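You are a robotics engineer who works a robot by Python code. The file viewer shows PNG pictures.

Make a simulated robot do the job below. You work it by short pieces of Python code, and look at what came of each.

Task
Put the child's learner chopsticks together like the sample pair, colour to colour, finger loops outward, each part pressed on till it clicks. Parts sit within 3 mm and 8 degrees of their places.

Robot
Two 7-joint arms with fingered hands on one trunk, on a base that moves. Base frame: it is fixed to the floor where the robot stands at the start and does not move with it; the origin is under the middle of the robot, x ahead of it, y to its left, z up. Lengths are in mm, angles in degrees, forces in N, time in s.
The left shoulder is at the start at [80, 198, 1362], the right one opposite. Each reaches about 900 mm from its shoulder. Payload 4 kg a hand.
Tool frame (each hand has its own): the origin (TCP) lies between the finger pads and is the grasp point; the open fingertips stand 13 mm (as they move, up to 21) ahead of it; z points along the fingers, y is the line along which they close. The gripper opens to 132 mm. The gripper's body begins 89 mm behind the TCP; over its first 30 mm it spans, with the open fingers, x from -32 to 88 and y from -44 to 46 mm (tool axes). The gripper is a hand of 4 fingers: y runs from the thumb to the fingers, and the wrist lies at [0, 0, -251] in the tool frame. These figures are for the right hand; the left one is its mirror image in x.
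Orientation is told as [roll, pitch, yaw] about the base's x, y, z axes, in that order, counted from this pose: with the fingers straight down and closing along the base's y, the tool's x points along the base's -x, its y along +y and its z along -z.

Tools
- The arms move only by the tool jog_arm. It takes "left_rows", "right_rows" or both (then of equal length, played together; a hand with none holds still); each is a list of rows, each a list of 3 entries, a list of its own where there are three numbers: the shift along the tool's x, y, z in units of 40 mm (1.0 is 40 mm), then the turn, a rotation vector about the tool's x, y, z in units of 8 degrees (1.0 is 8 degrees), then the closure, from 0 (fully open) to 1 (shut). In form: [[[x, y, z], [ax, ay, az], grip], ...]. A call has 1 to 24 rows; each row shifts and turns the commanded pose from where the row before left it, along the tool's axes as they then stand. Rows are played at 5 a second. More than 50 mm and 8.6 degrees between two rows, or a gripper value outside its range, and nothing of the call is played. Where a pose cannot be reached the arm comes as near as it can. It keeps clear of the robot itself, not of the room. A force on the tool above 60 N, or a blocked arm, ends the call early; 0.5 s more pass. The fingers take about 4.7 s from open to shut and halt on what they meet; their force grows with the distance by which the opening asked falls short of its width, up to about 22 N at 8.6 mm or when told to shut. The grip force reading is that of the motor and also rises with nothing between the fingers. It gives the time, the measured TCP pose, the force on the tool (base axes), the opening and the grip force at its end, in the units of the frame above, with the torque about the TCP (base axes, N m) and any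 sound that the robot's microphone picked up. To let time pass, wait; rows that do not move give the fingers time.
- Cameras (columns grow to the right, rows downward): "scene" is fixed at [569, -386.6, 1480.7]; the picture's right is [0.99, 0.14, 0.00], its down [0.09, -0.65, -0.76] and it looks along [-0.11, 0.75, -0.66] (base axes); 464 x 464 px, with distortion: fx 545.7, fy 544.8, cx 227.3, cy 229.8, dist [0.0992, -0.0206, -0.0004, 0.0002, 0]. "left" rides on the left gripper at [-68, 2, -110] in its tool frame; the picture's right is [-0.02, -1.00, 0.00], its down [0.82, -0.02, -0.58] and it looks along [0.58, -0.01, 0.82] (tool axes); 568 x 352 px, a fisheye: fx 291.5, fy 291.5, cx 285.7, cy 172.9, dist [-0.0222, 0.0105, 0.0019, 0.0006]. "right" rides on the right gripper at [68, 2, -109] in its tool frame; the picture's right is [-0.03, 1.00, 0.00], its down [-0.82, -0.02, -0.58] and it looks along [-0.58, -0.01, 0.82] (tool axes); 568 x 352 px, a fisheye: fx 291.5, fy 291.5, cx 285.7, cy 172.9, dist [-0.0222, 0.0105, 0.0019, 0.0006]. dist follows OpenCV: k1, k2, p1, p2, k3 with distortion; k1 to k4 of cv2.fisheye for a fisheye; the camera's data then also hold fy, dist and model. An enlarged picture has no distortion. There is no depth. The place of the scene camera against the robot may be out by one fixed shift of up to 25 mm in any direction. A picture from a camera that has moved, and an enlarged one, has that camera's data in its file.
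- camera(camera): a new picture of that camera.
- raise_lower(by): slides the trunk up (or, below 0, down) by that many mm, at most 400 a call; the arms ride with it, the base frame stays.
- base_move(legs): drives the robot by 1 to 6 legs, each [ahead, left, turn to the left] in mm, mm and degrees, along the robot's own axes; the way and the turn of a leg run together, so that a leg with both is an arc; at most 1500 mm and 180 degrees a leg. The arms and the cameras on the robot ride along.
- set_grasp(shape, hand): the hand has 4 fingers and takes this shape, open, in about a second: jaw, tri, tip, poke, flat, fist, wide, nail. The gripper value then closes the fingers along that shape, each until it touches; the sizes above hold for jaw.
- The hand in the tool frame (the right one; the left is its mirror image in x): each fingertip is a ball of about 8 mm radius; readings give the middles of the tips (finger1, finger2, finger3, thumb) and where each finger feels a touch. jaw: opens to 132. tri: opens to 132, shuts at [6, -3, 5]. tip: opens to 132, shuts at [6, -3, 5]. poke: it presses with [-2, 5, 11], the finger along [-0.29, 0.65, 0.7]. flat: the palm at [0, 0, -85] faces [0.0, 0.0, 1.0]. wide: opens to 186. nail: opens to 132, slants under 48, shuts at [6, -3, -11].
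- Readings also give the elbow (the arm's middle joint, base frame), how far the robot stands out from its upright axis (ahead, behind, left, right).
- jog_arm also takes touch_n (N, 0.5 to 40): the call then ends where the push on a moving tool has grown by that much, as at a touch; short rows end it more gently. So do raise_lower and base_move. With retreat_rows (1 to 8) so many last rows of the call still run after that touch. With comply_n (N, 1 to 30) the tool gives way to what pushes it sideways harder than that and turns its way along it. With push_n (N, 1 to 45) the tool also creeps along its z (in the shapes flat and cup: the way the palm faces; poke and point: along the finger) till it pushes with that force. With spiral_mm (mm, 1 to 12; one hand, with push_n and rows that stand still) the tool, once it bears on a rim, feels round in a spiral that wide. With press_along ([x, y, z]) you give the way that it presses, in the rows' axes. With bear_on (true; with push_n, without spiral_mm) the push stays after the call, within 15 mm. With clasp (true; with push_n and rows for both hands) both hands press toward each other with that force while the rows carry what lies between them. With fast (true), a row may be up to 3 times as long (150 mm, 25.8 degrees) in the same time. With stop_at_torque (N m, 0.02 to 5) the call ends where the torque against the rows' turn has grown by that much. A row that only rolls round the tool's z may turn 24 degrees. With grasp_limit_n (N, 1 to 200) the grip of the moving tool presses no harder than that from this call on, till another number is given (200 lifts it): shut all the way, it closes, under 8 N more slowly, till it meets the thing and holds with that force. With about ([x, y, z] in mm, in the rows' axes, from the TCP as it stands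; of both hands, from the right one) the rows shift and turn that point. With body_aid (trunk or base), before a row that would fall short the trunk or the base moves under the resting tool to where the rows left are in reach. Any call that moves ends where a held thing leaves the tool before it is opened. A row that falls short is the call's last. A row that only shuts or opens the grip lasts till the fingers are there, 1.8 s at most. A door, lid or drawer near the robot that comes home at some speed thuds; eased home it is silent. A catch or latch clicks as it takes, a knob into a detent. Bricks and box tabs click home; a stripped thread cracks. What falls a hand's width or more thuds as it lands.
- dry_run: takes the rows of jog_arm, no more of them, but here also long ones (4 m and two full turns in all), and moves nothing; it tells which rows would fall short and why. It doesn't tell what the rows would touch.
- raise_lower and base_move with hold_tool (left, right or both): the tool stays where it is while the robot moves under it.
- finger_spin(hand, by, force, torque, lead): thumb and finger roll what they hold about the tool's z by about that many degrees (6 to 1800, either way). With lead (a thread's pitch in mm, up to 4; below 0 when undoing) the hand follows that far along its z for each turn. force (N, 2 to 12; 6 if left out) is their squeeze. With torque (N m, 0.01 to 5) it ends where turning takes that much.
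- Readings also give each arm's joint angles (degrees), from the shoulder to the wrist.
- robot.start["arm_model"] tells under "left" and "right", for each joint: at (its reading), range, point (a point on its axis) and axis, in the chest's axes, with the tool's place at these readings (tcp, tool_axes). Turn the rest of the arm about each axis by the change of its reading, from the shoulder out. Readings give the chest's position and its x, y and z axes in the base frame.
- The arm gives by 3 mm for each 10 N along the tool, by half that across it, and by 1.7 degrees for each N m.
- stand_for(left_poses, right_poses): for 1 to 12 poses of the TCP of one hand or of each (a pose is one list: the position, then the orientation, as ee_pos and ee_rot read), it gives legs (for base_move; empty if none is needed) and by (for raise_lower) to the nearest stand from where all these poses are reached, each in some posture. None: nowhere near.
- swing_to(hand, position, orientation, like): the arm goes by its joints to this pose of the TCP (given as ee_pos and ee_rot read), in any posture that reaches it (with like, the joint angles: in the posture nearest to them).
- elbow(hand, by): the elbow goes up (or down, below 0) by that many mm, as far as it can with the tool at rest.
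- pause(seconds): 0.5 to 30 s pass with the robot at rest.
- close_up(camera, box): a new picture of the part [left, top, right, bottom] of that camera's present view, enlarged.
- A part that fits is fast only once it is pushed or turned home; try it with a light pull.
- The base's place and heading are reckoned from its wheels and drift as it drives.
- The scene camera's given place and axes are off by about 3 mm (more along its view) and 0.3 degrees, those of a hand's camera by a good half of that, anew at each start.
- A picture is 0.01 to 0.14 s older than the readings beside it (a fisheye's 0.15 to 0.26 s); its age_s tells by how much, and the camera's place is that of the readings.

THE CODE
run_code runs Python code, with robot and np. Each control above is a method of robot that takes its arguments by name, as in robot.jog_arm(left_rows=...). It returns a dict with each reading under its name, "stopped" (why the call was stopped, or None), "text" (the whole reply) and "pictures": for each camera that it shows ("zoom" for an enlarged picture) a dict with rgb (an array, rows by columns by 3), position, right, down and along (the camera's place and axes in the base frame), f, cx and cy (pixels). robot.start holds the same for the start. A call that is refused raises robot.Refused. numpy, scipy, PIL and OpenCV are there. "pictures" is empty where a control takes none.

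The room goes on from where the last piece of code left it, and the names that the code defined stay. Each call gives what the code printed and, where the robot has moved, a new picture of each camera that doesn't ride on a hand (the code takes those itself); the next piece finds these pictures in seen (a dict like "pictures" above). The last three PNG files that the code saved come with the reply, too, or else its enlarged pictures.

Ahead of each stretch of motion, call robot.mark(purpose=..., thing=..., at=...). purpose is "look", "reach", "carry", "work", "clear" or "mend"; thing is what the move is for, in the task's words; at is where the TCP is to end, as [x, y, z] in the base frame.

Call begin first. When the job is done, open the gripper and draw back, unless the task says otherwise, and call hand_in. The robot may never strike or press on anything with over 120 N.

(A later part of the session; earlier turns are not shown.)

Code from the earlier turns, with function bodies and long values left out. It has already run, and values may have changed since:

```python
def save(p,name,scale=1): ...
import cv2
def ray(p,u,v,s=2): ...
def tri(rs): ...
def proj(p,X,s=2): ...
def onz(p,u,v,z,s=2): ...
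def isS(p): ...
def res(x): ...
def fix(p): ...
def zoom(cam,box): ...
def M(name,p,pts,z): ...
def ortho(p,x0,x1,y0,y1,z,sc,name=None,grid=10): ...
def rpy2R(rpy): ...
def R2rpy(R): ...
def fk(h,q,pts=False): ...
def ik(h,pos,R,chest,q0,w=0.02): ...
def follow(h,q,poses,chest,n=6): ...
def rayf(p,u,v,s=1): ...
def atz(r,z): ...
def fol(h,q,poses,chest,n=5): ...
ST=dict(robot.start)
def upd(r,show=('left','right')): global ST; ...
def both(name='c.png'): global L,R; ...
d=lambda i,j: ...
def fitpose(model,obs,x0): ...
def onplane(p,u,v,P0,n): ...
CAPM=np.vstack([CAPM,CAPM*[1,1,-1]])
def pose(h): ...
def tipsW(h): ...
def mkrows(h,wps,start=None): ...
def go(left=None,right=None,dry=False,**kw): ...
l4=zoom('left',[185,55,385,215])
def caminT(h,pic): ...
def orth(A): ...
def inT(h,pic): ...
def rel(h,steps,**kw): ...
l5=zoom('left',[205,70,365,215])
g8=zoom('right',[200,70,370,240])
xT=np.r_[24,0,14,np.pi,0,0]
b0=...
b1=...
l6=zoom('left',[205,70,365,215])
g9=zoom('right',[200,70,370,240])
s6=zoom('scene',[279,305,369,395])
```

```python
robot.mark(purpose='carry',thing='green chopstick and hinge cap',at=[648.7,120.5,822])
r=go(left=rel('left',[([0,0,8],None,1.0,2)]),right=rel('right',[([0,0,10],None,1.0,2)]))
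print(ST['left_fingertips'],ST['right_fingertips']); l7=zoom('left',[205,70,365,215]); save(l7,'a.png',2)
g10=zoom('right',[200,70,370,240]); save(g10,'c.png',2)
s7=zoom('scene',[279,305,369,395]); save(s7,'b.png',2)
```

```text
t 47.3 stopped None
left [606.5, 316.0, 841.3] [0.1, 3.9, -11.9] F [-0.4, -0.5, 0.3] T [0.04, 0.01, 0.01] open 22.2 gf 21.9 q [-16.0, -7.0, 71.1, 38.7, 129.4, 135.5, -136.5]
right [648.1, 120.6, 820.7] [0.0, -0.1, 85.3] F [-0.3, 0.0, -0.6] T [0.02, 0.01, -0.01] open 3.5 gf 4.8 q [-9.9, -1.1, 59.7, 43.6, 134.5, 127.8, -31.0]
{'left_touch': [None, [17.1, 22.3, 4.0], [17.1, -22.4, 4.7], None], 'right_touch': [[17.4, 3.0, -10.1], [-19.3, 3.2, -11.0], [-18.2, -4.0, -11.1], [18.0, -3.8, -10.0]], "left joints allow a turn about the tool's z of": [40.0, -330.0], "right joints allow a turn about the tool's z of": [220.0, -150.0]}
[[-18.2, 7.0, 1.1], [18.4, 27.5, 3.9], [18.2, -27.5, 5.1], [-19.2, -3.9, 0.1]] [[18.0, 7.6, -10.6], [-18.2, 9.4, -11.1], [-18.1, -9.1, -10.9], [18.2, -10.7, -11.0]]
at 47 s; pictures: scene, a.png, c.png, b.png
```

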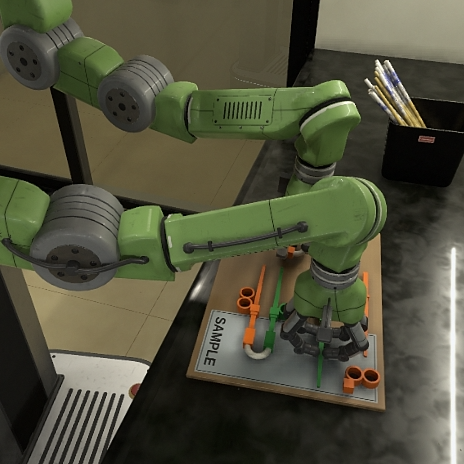

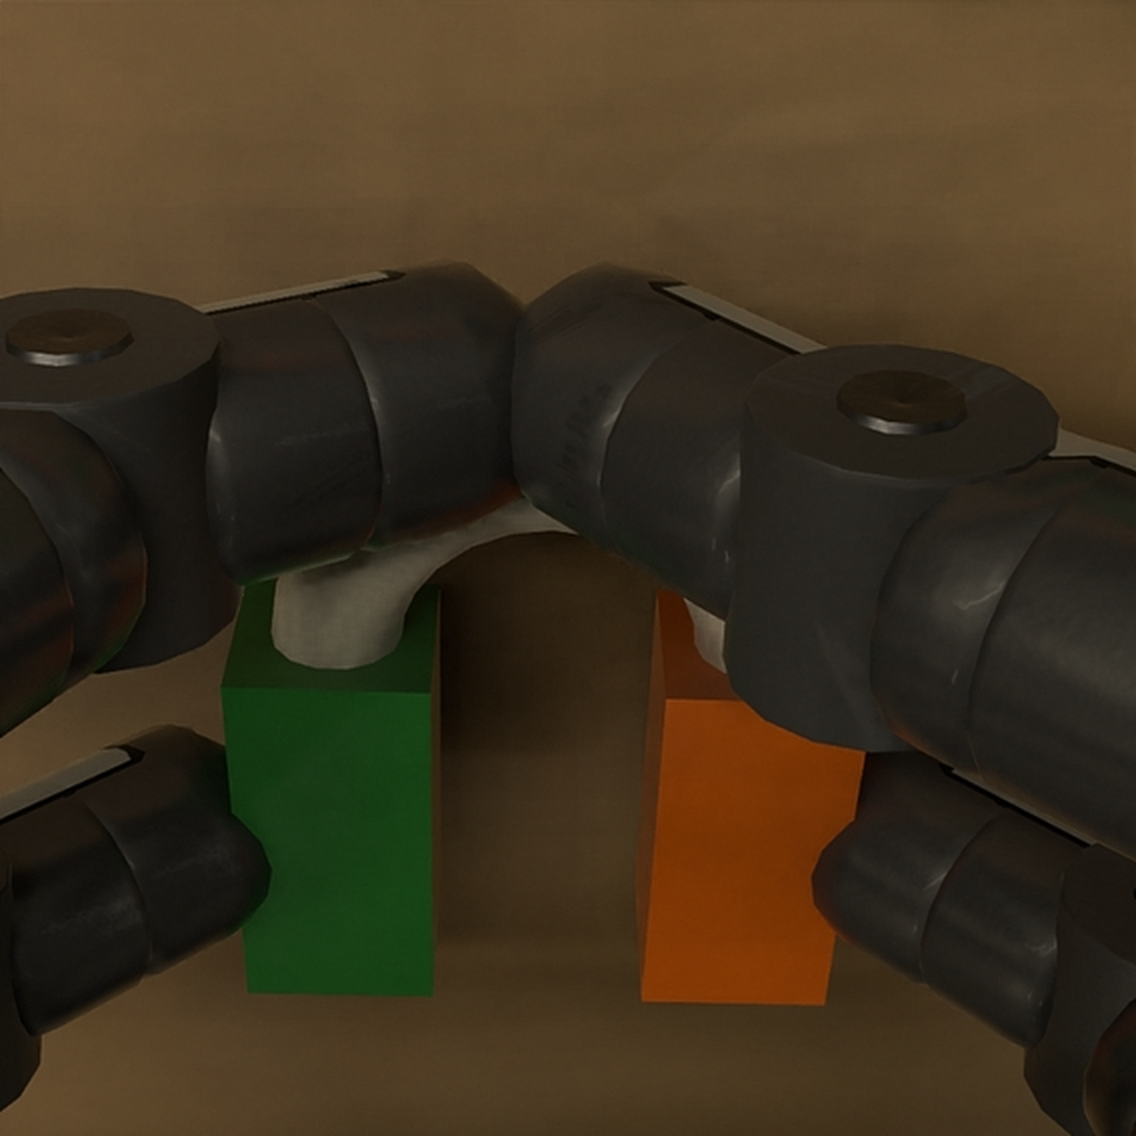

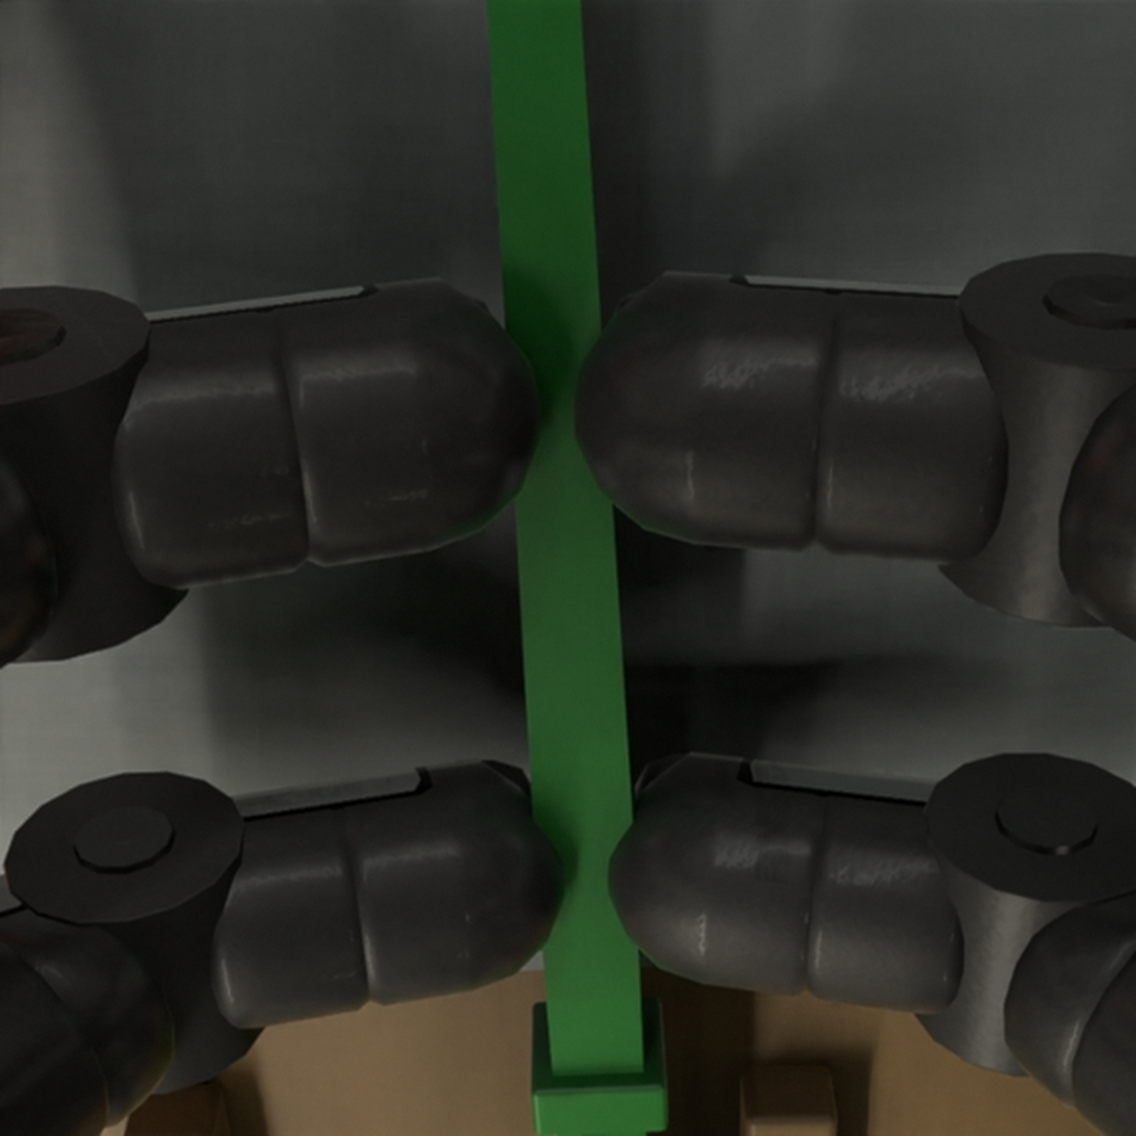

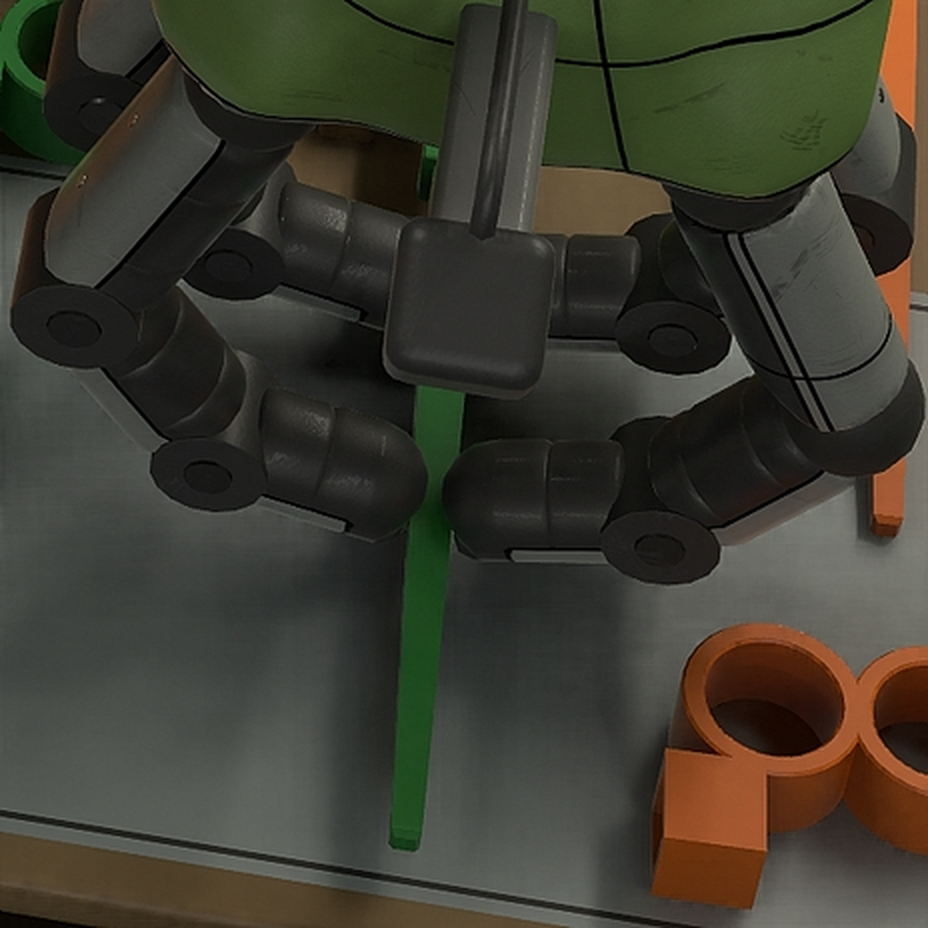

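```python
capT,capRT=b1[0],b1[1]
gT=inT('right',g10)
c=np.mean([onz(gT,531,1085,-13.7),onz(gT,667,1085,-13.7)],0); e=np.mean([onz(gT,488,5,-8.6),onz(gT,581,5,-8.6)],0); print(c,e)
c[2]=-8.45; e[2]=-6.1; ux=(e-c)/np.linalg.norm(e-c); buttT=c-57*ux; print(ux,buttT)
def frame(x,up):
    x=x/np.linalg.norm(x); y=np.cross(up,x); y/=np.linalg.norm(y); return np.stack([x,y,np.cross(x,y)],1)
stRT=frame(ux,np.array([0,0,-1.]))
PL=np.array([650,320,860.]); RL=rpy2R([0,4,85])
mouth=PL+RL@capT; Rc=RL@capRT
RR=Rc@stRT.T; PR=mouth+Rc@[12,-15.2,0]-RR@buttT; print(mouth,PR,R2rpy(RR))
args=dict(left=[([618,318,858],[0,4,12],None,3),(PL,RL,None,10)],right=[([644,135,845],RR,None,4),(PR,RR,None,9)])
t=robot.dry_run(left_rows=mkrows('left',args['left']),right_rows=mkrows('right',args['right']))['text']; print(t)
if t.startswith('every row'):
    robot.mark(purpose='carry',thing='green chopstick',at=PR.tolist())
    r=go(**args)
    both()
    r1=zoom('right',[235,215,325,305]); save(r1,'a.png',2)
    l8=zoom('left',[205,140,345,280]); save(l8,'b.png',2)
```

```text
[-36.17   0.77 -13.7 ] [42.57 -1.33 -8.6 ]
[ 1.   -0.03  0.03] [-93.12   2.28 -10.15]
[647.12 289.03 851.48] [621.47 185.42 848.24] [ 0.52  3.87 82.92]
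every row is in reach
left fingertips at the last pose, as now bent (base frame): [[646.0, 338.0, 857.0], [623.0, 303.0, 856.0], [677.0, 299.0, 855.0], [657.0, 338.0, 857.0]]
right fingertips at the last pose, as now bent (base frame): [[612.0, 170.0, 862.0], [615.0, 206.0, 859.0], [633.0, 204.0, 859.0], [630.0, 168.0, 861.0]]
t 48.2 stopped stopped in row 4 (right hand): the held thing left the tool; the commanded pose is now the measured one
left [620.6, 319.0, 857.0] [0.1, 4.2, 12.1] F [-0.2, -0.1, 0.1] T [-0.04, -0.01, 0.0] open 22.2 gf 22.4 q [-14.4, -2.9, 68.0, 40.3, 127.6, 140.3, -117.2]
right [647.5, 132.8, 840.2] [0.5, 2.9, 83.4] F [-0.5, -0.4, -0.6] T [0.02, -0.01, 0.01] open 1.6 gf 3.2 q [-12.8, 0.2, 62.4, 41.2, 128.5, 132.6, -29.9]
{'left_touch': [None, [17.7, 21.3, 3.5], [16.8, -22.4, 5.1], None], 'right_touch': [None, [-19.6, 3.6, -3.4], [-19.9, -4.1, -4.3], None], "left joints allow a turn about the tool's z of": [60.0, -300.0], "right joints allow a turn about the tool's z of": [220.0, -150.0], 'stopped in row 4 (right hand)': 'the held thing left the tool; the commanded pose is now the measured one'}
at 48 s; pictures: scene, c.png, a.png, b.png
```

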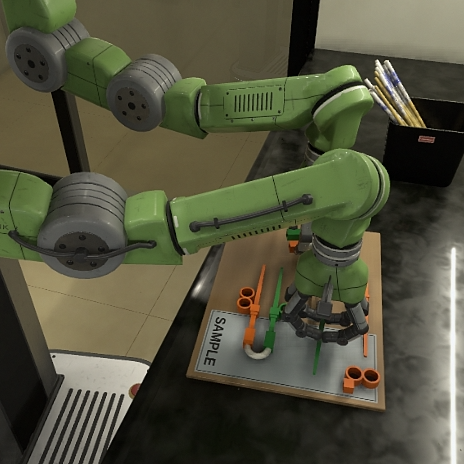

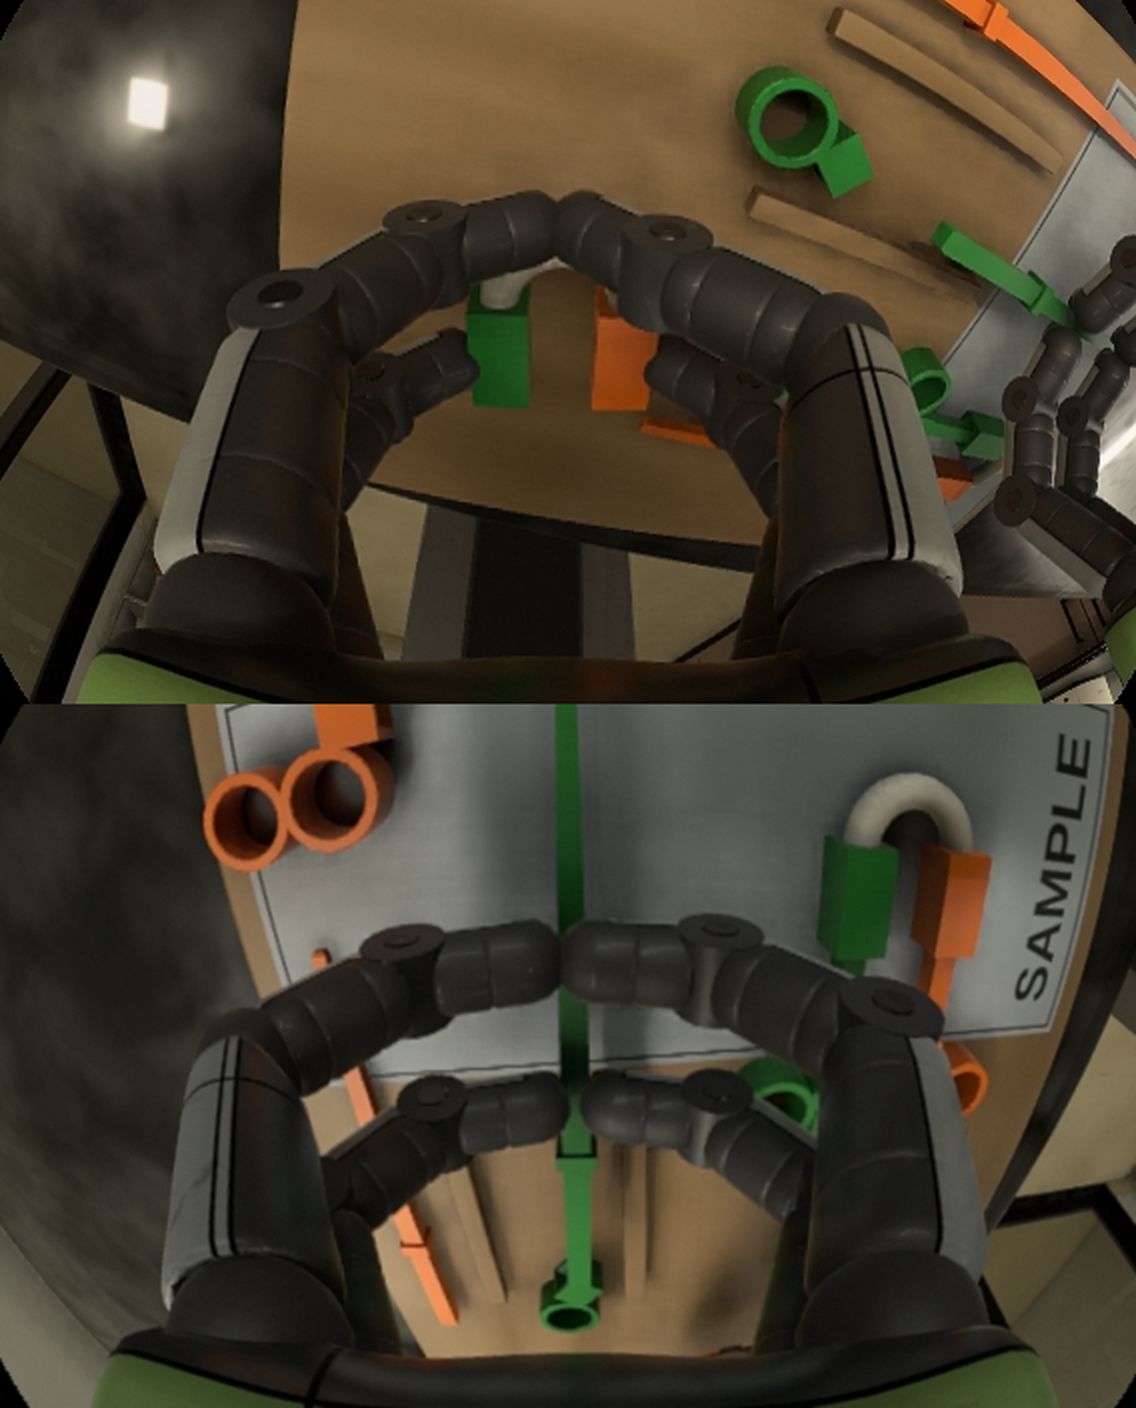

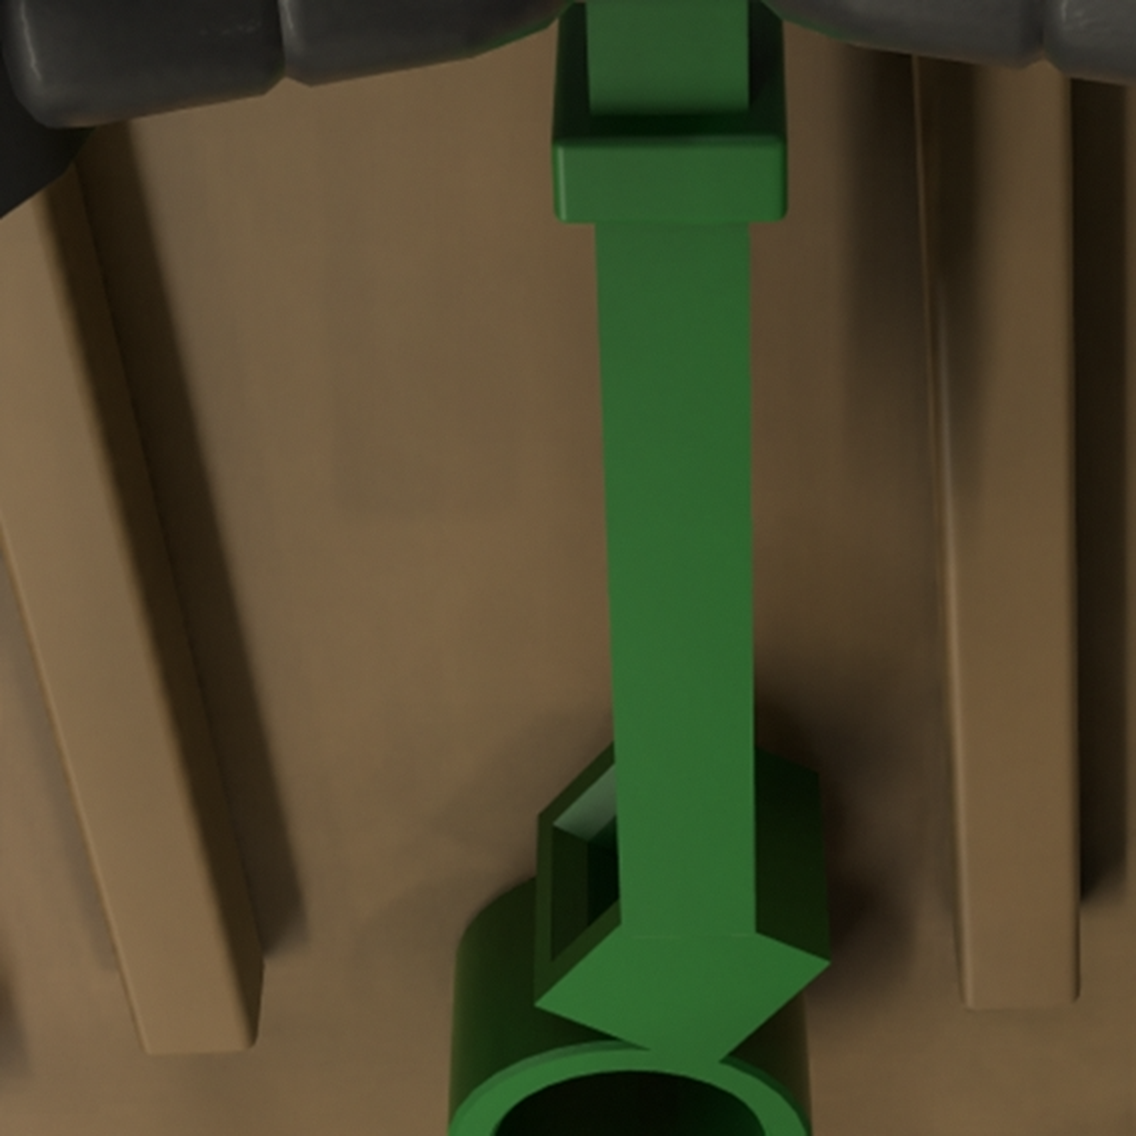

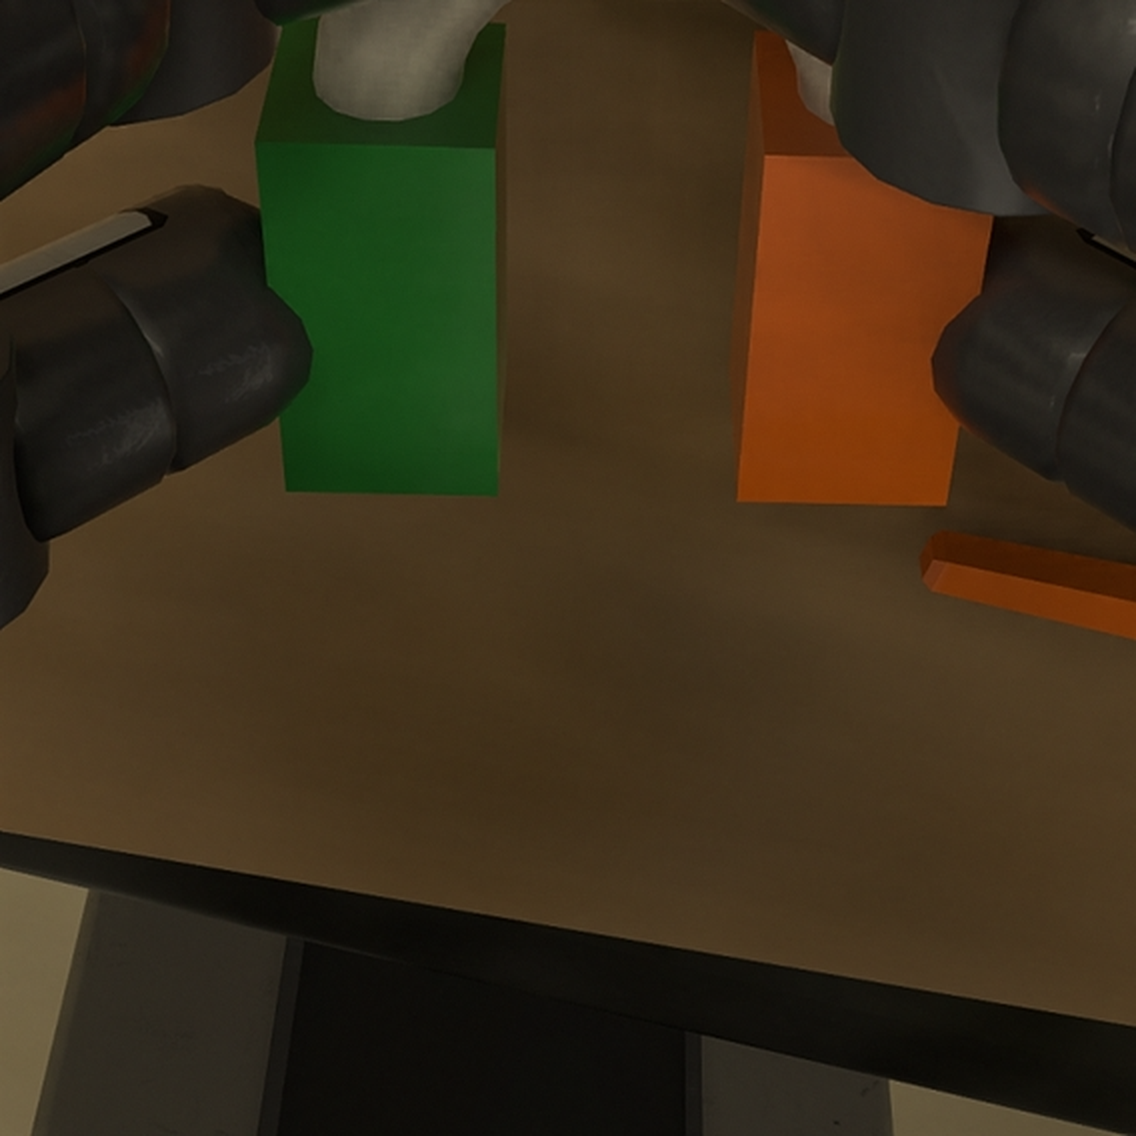

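```python
print(ST['right_fingertips'])
g11=zoom('right',[200,70,370,240]); save(g11,'c.png',2)
s8=zoom('scene',[274,295,364,385]); save(s8,'b.png',2)
l9=zoom('left',[460,95,568,200]); save(l9,'a.png',2)
rT=inT('right',r1)
for z in (-14,-12,-10,-8,-6):
    A,B=onz(rT,553,142,z),onz(rT,787,138,z); C,D=onz(rT,622,937,z),onz(rT,756,933,z)
    print(z,(A+B)/2,round(np.linalg.norm(A-B),2),(C+D)/2,round(np.linalg.norm(C-D),2))
A,B=onz(gT,531,1085,-13.7),onz(gT,667,1085,-13.7); print(np.linalg.norm(A-B))
```

```text
[[18.0, 4.7, -12.4], [-18.2, 9.4, -11.1], [-18.1, -9.1, -10.9], [17.9, -8.4, -11.5]]
-14 [-30.25   0.19 -14.  ] 9.7 [-88.51   0.03 -14.  ] 6.95
-12 [-32.32   0.17 -12.  ] 9.9 [-91.81   0.   -12.  ] 7.09
-10 [-34.39   0.14 -10.  ] 10.11 [-95.1   -0.02 -10.  ] 7.24
-8 [-36.46   0.12  -8.  ] 10.31 [-98.39  -0.05  -8.  ] 7.39
-6 [-38.53   0.09  -6.  ] 10.51 [-101.69   -0.08   -6.  ] 7.53
10.443949976905731
at 48 s; pictures: c.png, b.png, a.png
```

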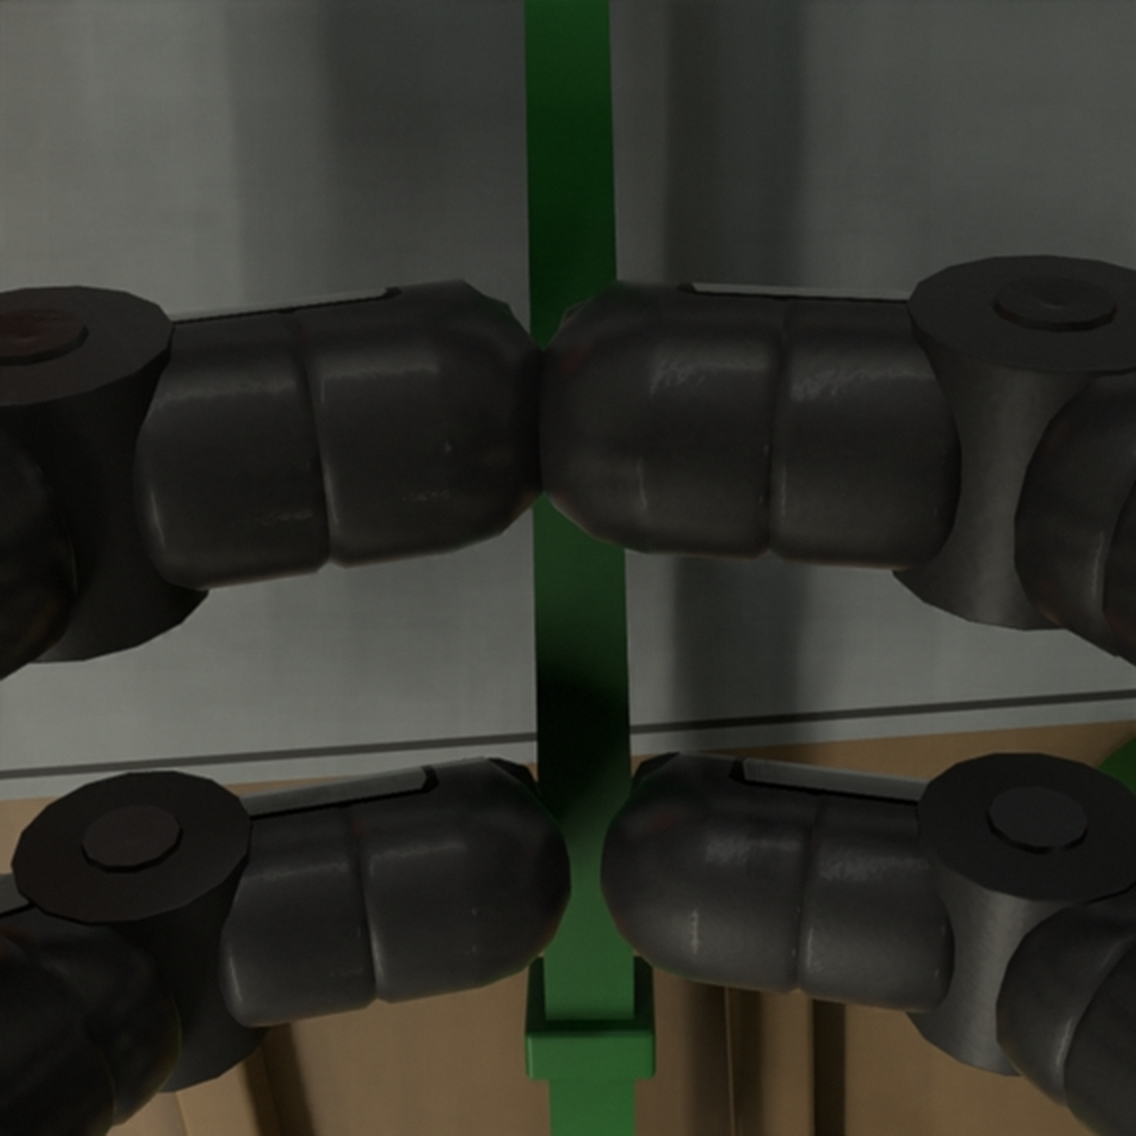

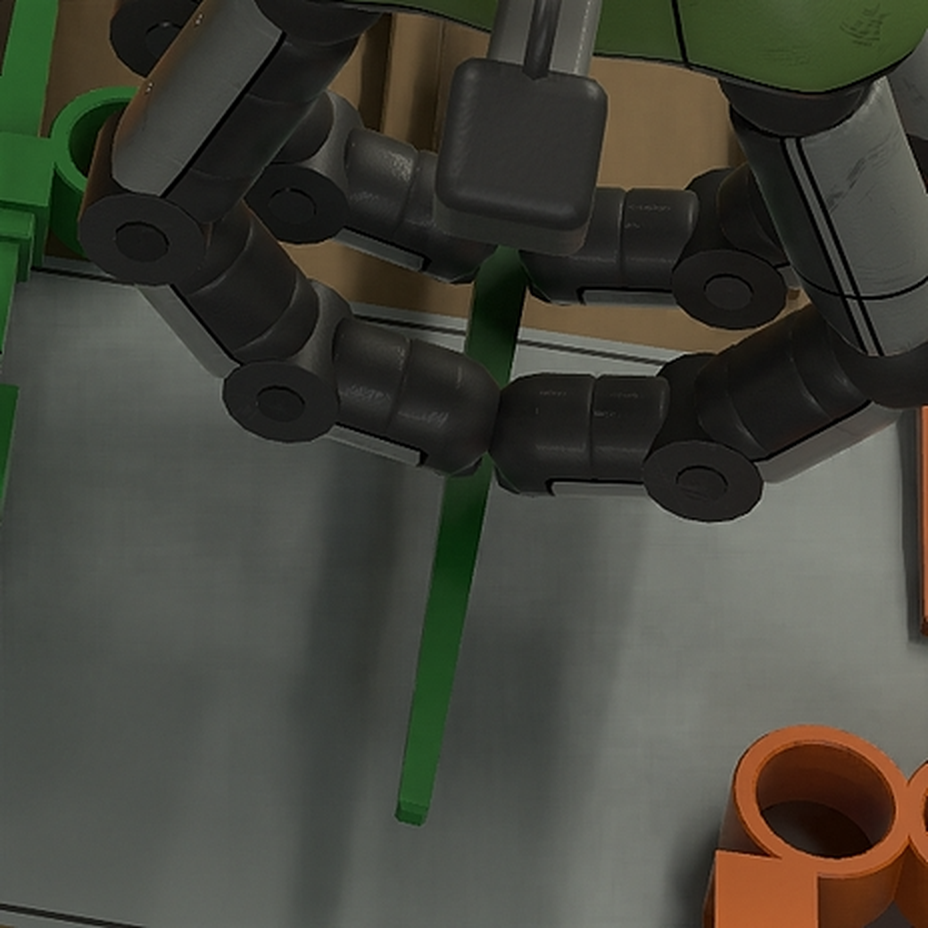

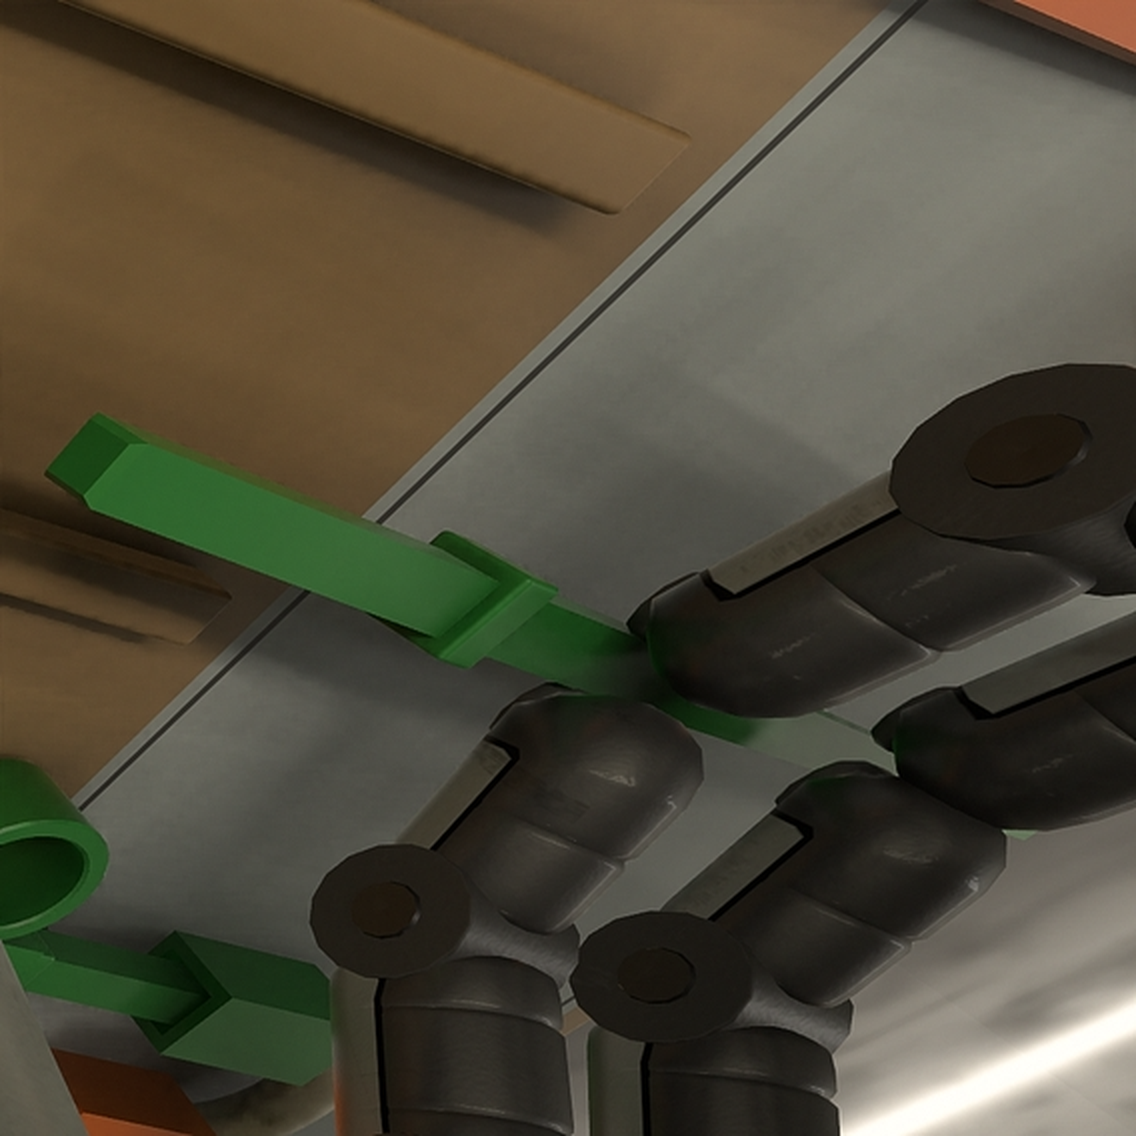

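```python
l10=zoom('left',[205,70,365,215])
def shift(a,b,box,s=2):
    x0,y0,x1,y1=[int(v/s) for v in box]
    f=lambda p: cv2.GaussianBlur(np.asarray(p['rgb']).astype('float32')[...,1]-np.asarray(p['rgb']).astype('float32')[...,0]*0.8,(0,0),1.0)[y0:y1,x0:x1]
    W=np.eye(2,3,dtype='float32'); cc,W=cv2.findTransformECC(f(a),f(b),W,cv2.MOTION_TRANSLATION,(3,200,1e-7),None,1); return (W[:,2]*s).round(2)
for nm,bx in dict(mouthG=[225,950,460,1030],rearG=[205,670,450,720],mouthO=[620,960,850,1030],finger=[820,350,990,450]).items():
    print(nm,shift(l6,l7,bx),shift(l7,l10,bx))
print(shift(g9,g10,[520,1040,680,1130]), g10['age_s'],l10['age_s'])
save(l10,'a.png',2)
```

```text
mouthG [ 0.03 -0.14] [ 0.31 -0.27]
rearG [ 0.11 -0.05] [0.3  0.02]
mouthO [-0.08  0.3 ] [ 0.17 -0.06]
finger [-0.38  0.04] [8.04 1.08]
[1.17 0.14] 0.253 0.181
at 48 s; pictures: a.png
```

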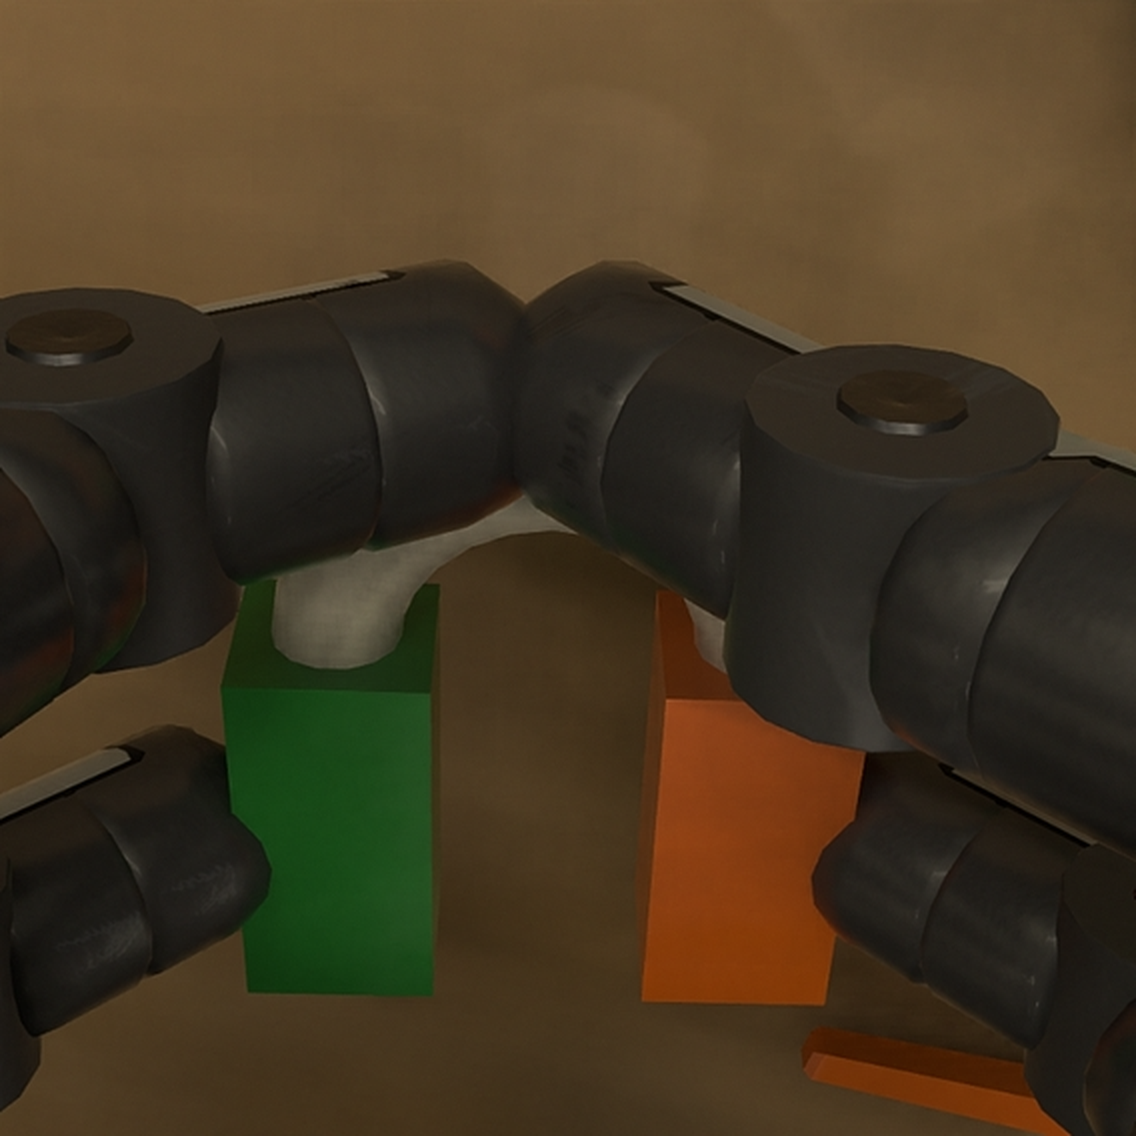

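```python
robot.mark(purpose='mend',thing='green chopstick',at=[647.3,131,812.5])
p,Rm=pose('right')
r=go(right=[([p[0],p[1],821.5],None,1.0,6),(None,None,0.88,1),([p[0]-0.3,p[1]-2.5,814],[0,0,83.4],0.88,3)])
r=go(right=rel('right',[([0,0,-4],None,None,3)]),touch_n=2.5)
g12=zoom('right',[200,70,370,240]); save(g12,'c.png',2)
```

```text
t 51.2 stopped None
left [620.6, 318.7, 856.9] [0.1, 4.2, 12.0] F [0.4, 0.5, 0.3] T [-0.04, 0.0, 0.04] open 22.2 gf 21.9 q [-14.4, -2.9, 68.0, 40.3, 127.6, 140.3, -117.3]
right [646.3, 129.9, 814.4] [-0.1, 0.2, 83.3] F [-0.7, -0.2, 0.5] T [0.02, 0.03, 0.0] open 15.0 gf 0.1 q [-11.1, -0.8, 58.0, 44.6, 134.7, 127.0, -27.3]
{'left_touch': [None, [17.4, 22.1, 4.0], [17.9, -22.0, 4.6], None], "right joints allow a turn about the tool's z of": [210.0, -150.0]}
t 52.5 stopped stopped in row 3 (right hand): the force on the tool changed by as much as was asked; the commanded pose now lies on the row's line, as far along as the tool got
left [620.6, 318.7, 856.9] [0.1, 4.2, 12.0] F [-0.5, -0.8, -0.3] T [0.0, 0.0, 0.01] open 22.2 gf 22.0 q [-14.4, -2.9, 68.0, 40.3, 127.6, 140.3, -117.3]
right [645.4, 130.2, 812.5] [-0.1, 0.1, 83.3] F [-0.2, 0.1, -0.2] T [0.02, 0.0, 0.03] open 15.3 gf 0.1 q [-11.2, -0.9, 57.9, 44.8, 134.8, 126.9, -27.1]
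{'left_touch': [None, [17.7, 21.9, 3.5], [18.1, -21.7, 5.1], None], "right joints allow a turn about the tool's z of": [210.0, -150.0], 'stopped in row 3 (right hand)': "the force on the tool changed by as much as was asked; the commanded pose now lies on the row's line, as far along as the tool got"}
at 52 s; pictures: scene, c.png
```

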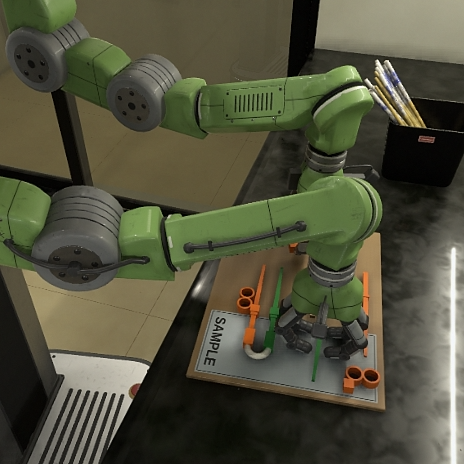

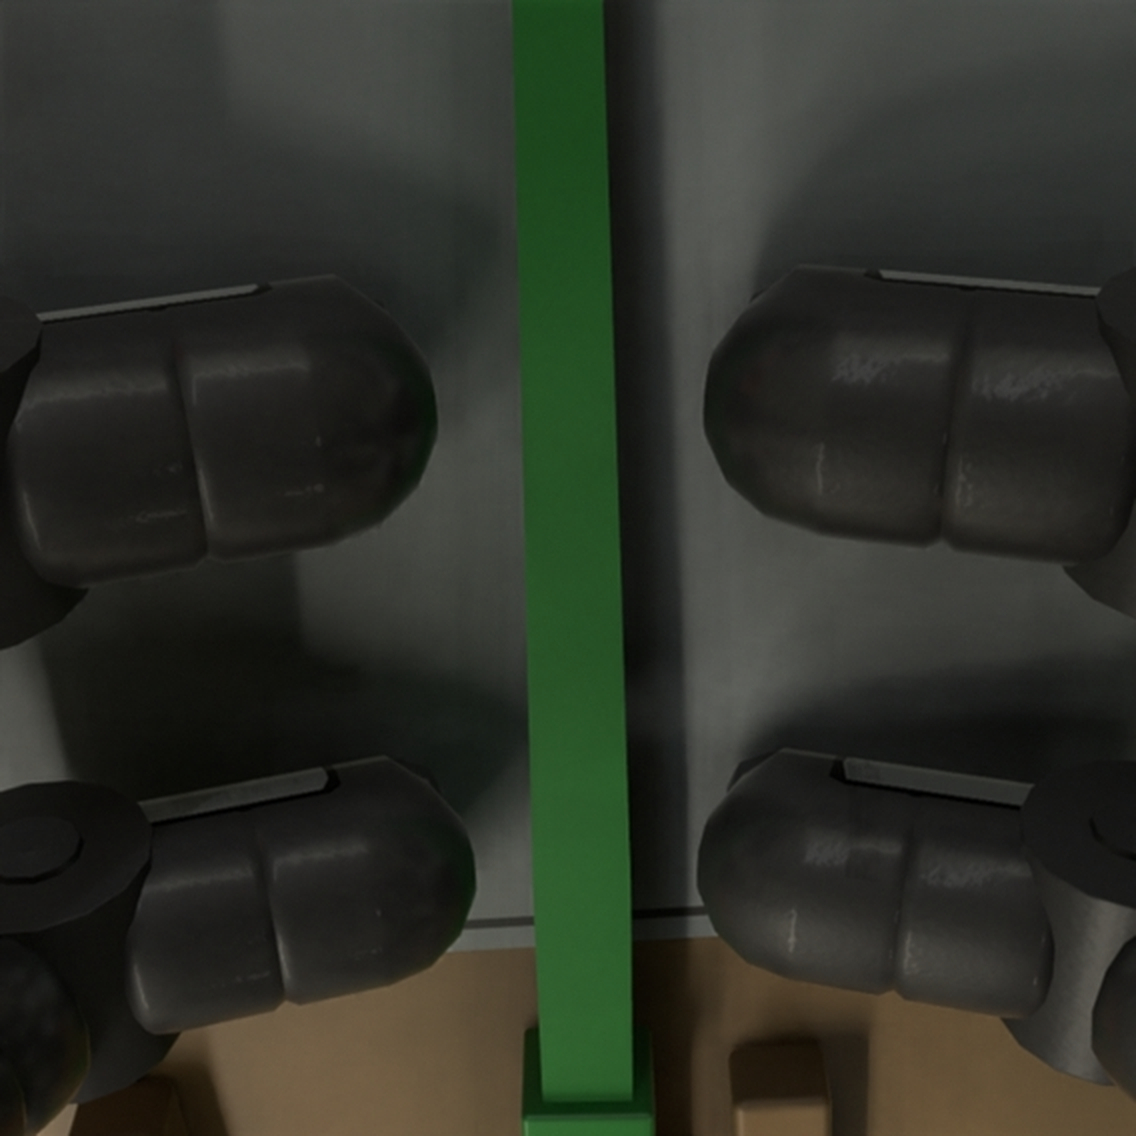

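```python
r=go(right=[(None,None,0.88,1),(None,None,1.0,5)],push_n=4,grasp_limit_n=200)
print(ST['right_fingertips'])
g13=zoom('right',[200,80,370,250]); save(g13,'a.png',2)
r=go(right=rel('right',[([0,0,7],None,1.0,1),([0,0,0],None,1.0,3)]))
print(ST['right_fingertips'])
g14=zoom('right',[200,80,370,250]); save(g14,'c.png',2)
s9=zoom('scene',[282,305,360,383]); save(s9,'b.png',2)
```

```text
t 54.6 stopped None
left [620.4, 318.5, 857.0] [0.2, 4.2, 12.0] F [0.0, 1.0, 0.0] T [-0.03, 0.02, -0.02] open 22.2 gf 21.9 q [-14.4, -2.8, 67.9, 40.3, 127.6, 140.2, -117.3]
right [645.9, 131.1, 812.2] [-0.2, 0.2, 83.3] F [0.0, -2.1, 3.6] T [-0.02, 0.03, 0.01] open 3.2 gf 22.2 q [-11.3, -0.6, 57.4, 44.7, 135.0, 126.4, -26.8]
{'left_mean force': [-0.1, 0.02, -0.09], 'left_touch': [None, [18.3, 22.1, 4.0], [18.3, -21.5, 5.4], None], 'right_mean force': [0.02, -0.58, 2.74], 'right_touch': [[16.3, 3.5, -7.8], [-18.2, 4.5, -12.2], [-18.3, -3.3, -12.1], [18.8, -3.7, -11.0]], "right joints allow a turn about the tool's z of": [210.0, -150.0]}
[[17.8, 7.8, -12.7], [-18.0, 7.8, -11.9], [-18.0, -7.8, -13.9], [17.8, -8.4, -12.8]]
t 55.5 stopped None
left [620.5, 318.7, 857.0] [0.1, 4.2, 12.0] F [0.3, -0.9, 0.0] T [0.02, -0.01, 0.01] open 22.2 gf 22.2 q [-14.4, -2.9, 68.0, 40.3, 127.6, 140.3, -117.3]
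right [643.9, 130.4, 816.7] [-0.1, 0.2, 83.3] F [0.4, 0.0, -0.3] T [-0.02, -0.01, -0.03] open 3.2 gf 22.2 q [-11.3, -1.3, 58.6, 44.9, 134.3, 127.6, -27.6]
{'left_mean force': [-0.17, 0.19, -0.18], 'left_touch': [None, [17.8, 22.2, 3.0], [18.0, -22.9, 5.0], None], 'right_mean force': [-0.36, -0.03, -0.05], 'right_touch': [[16.1, 2.3, -8.1], [-18.1, 3.9, -13.3], [-17.9, -2.3, -12.5], [19.0, -2.8, -9.2]], "right joints allow a turn about the tool's z of": [210.0, -150.0]}
[[17.8, 7.8, -12.7], [-18.0, 7.8, -11.9], [-18.0, -7.8, -13.9], [18.4, -7.8, -12.4]]
at 56 s; pictures: scene, a.png, c.png, b.png
```

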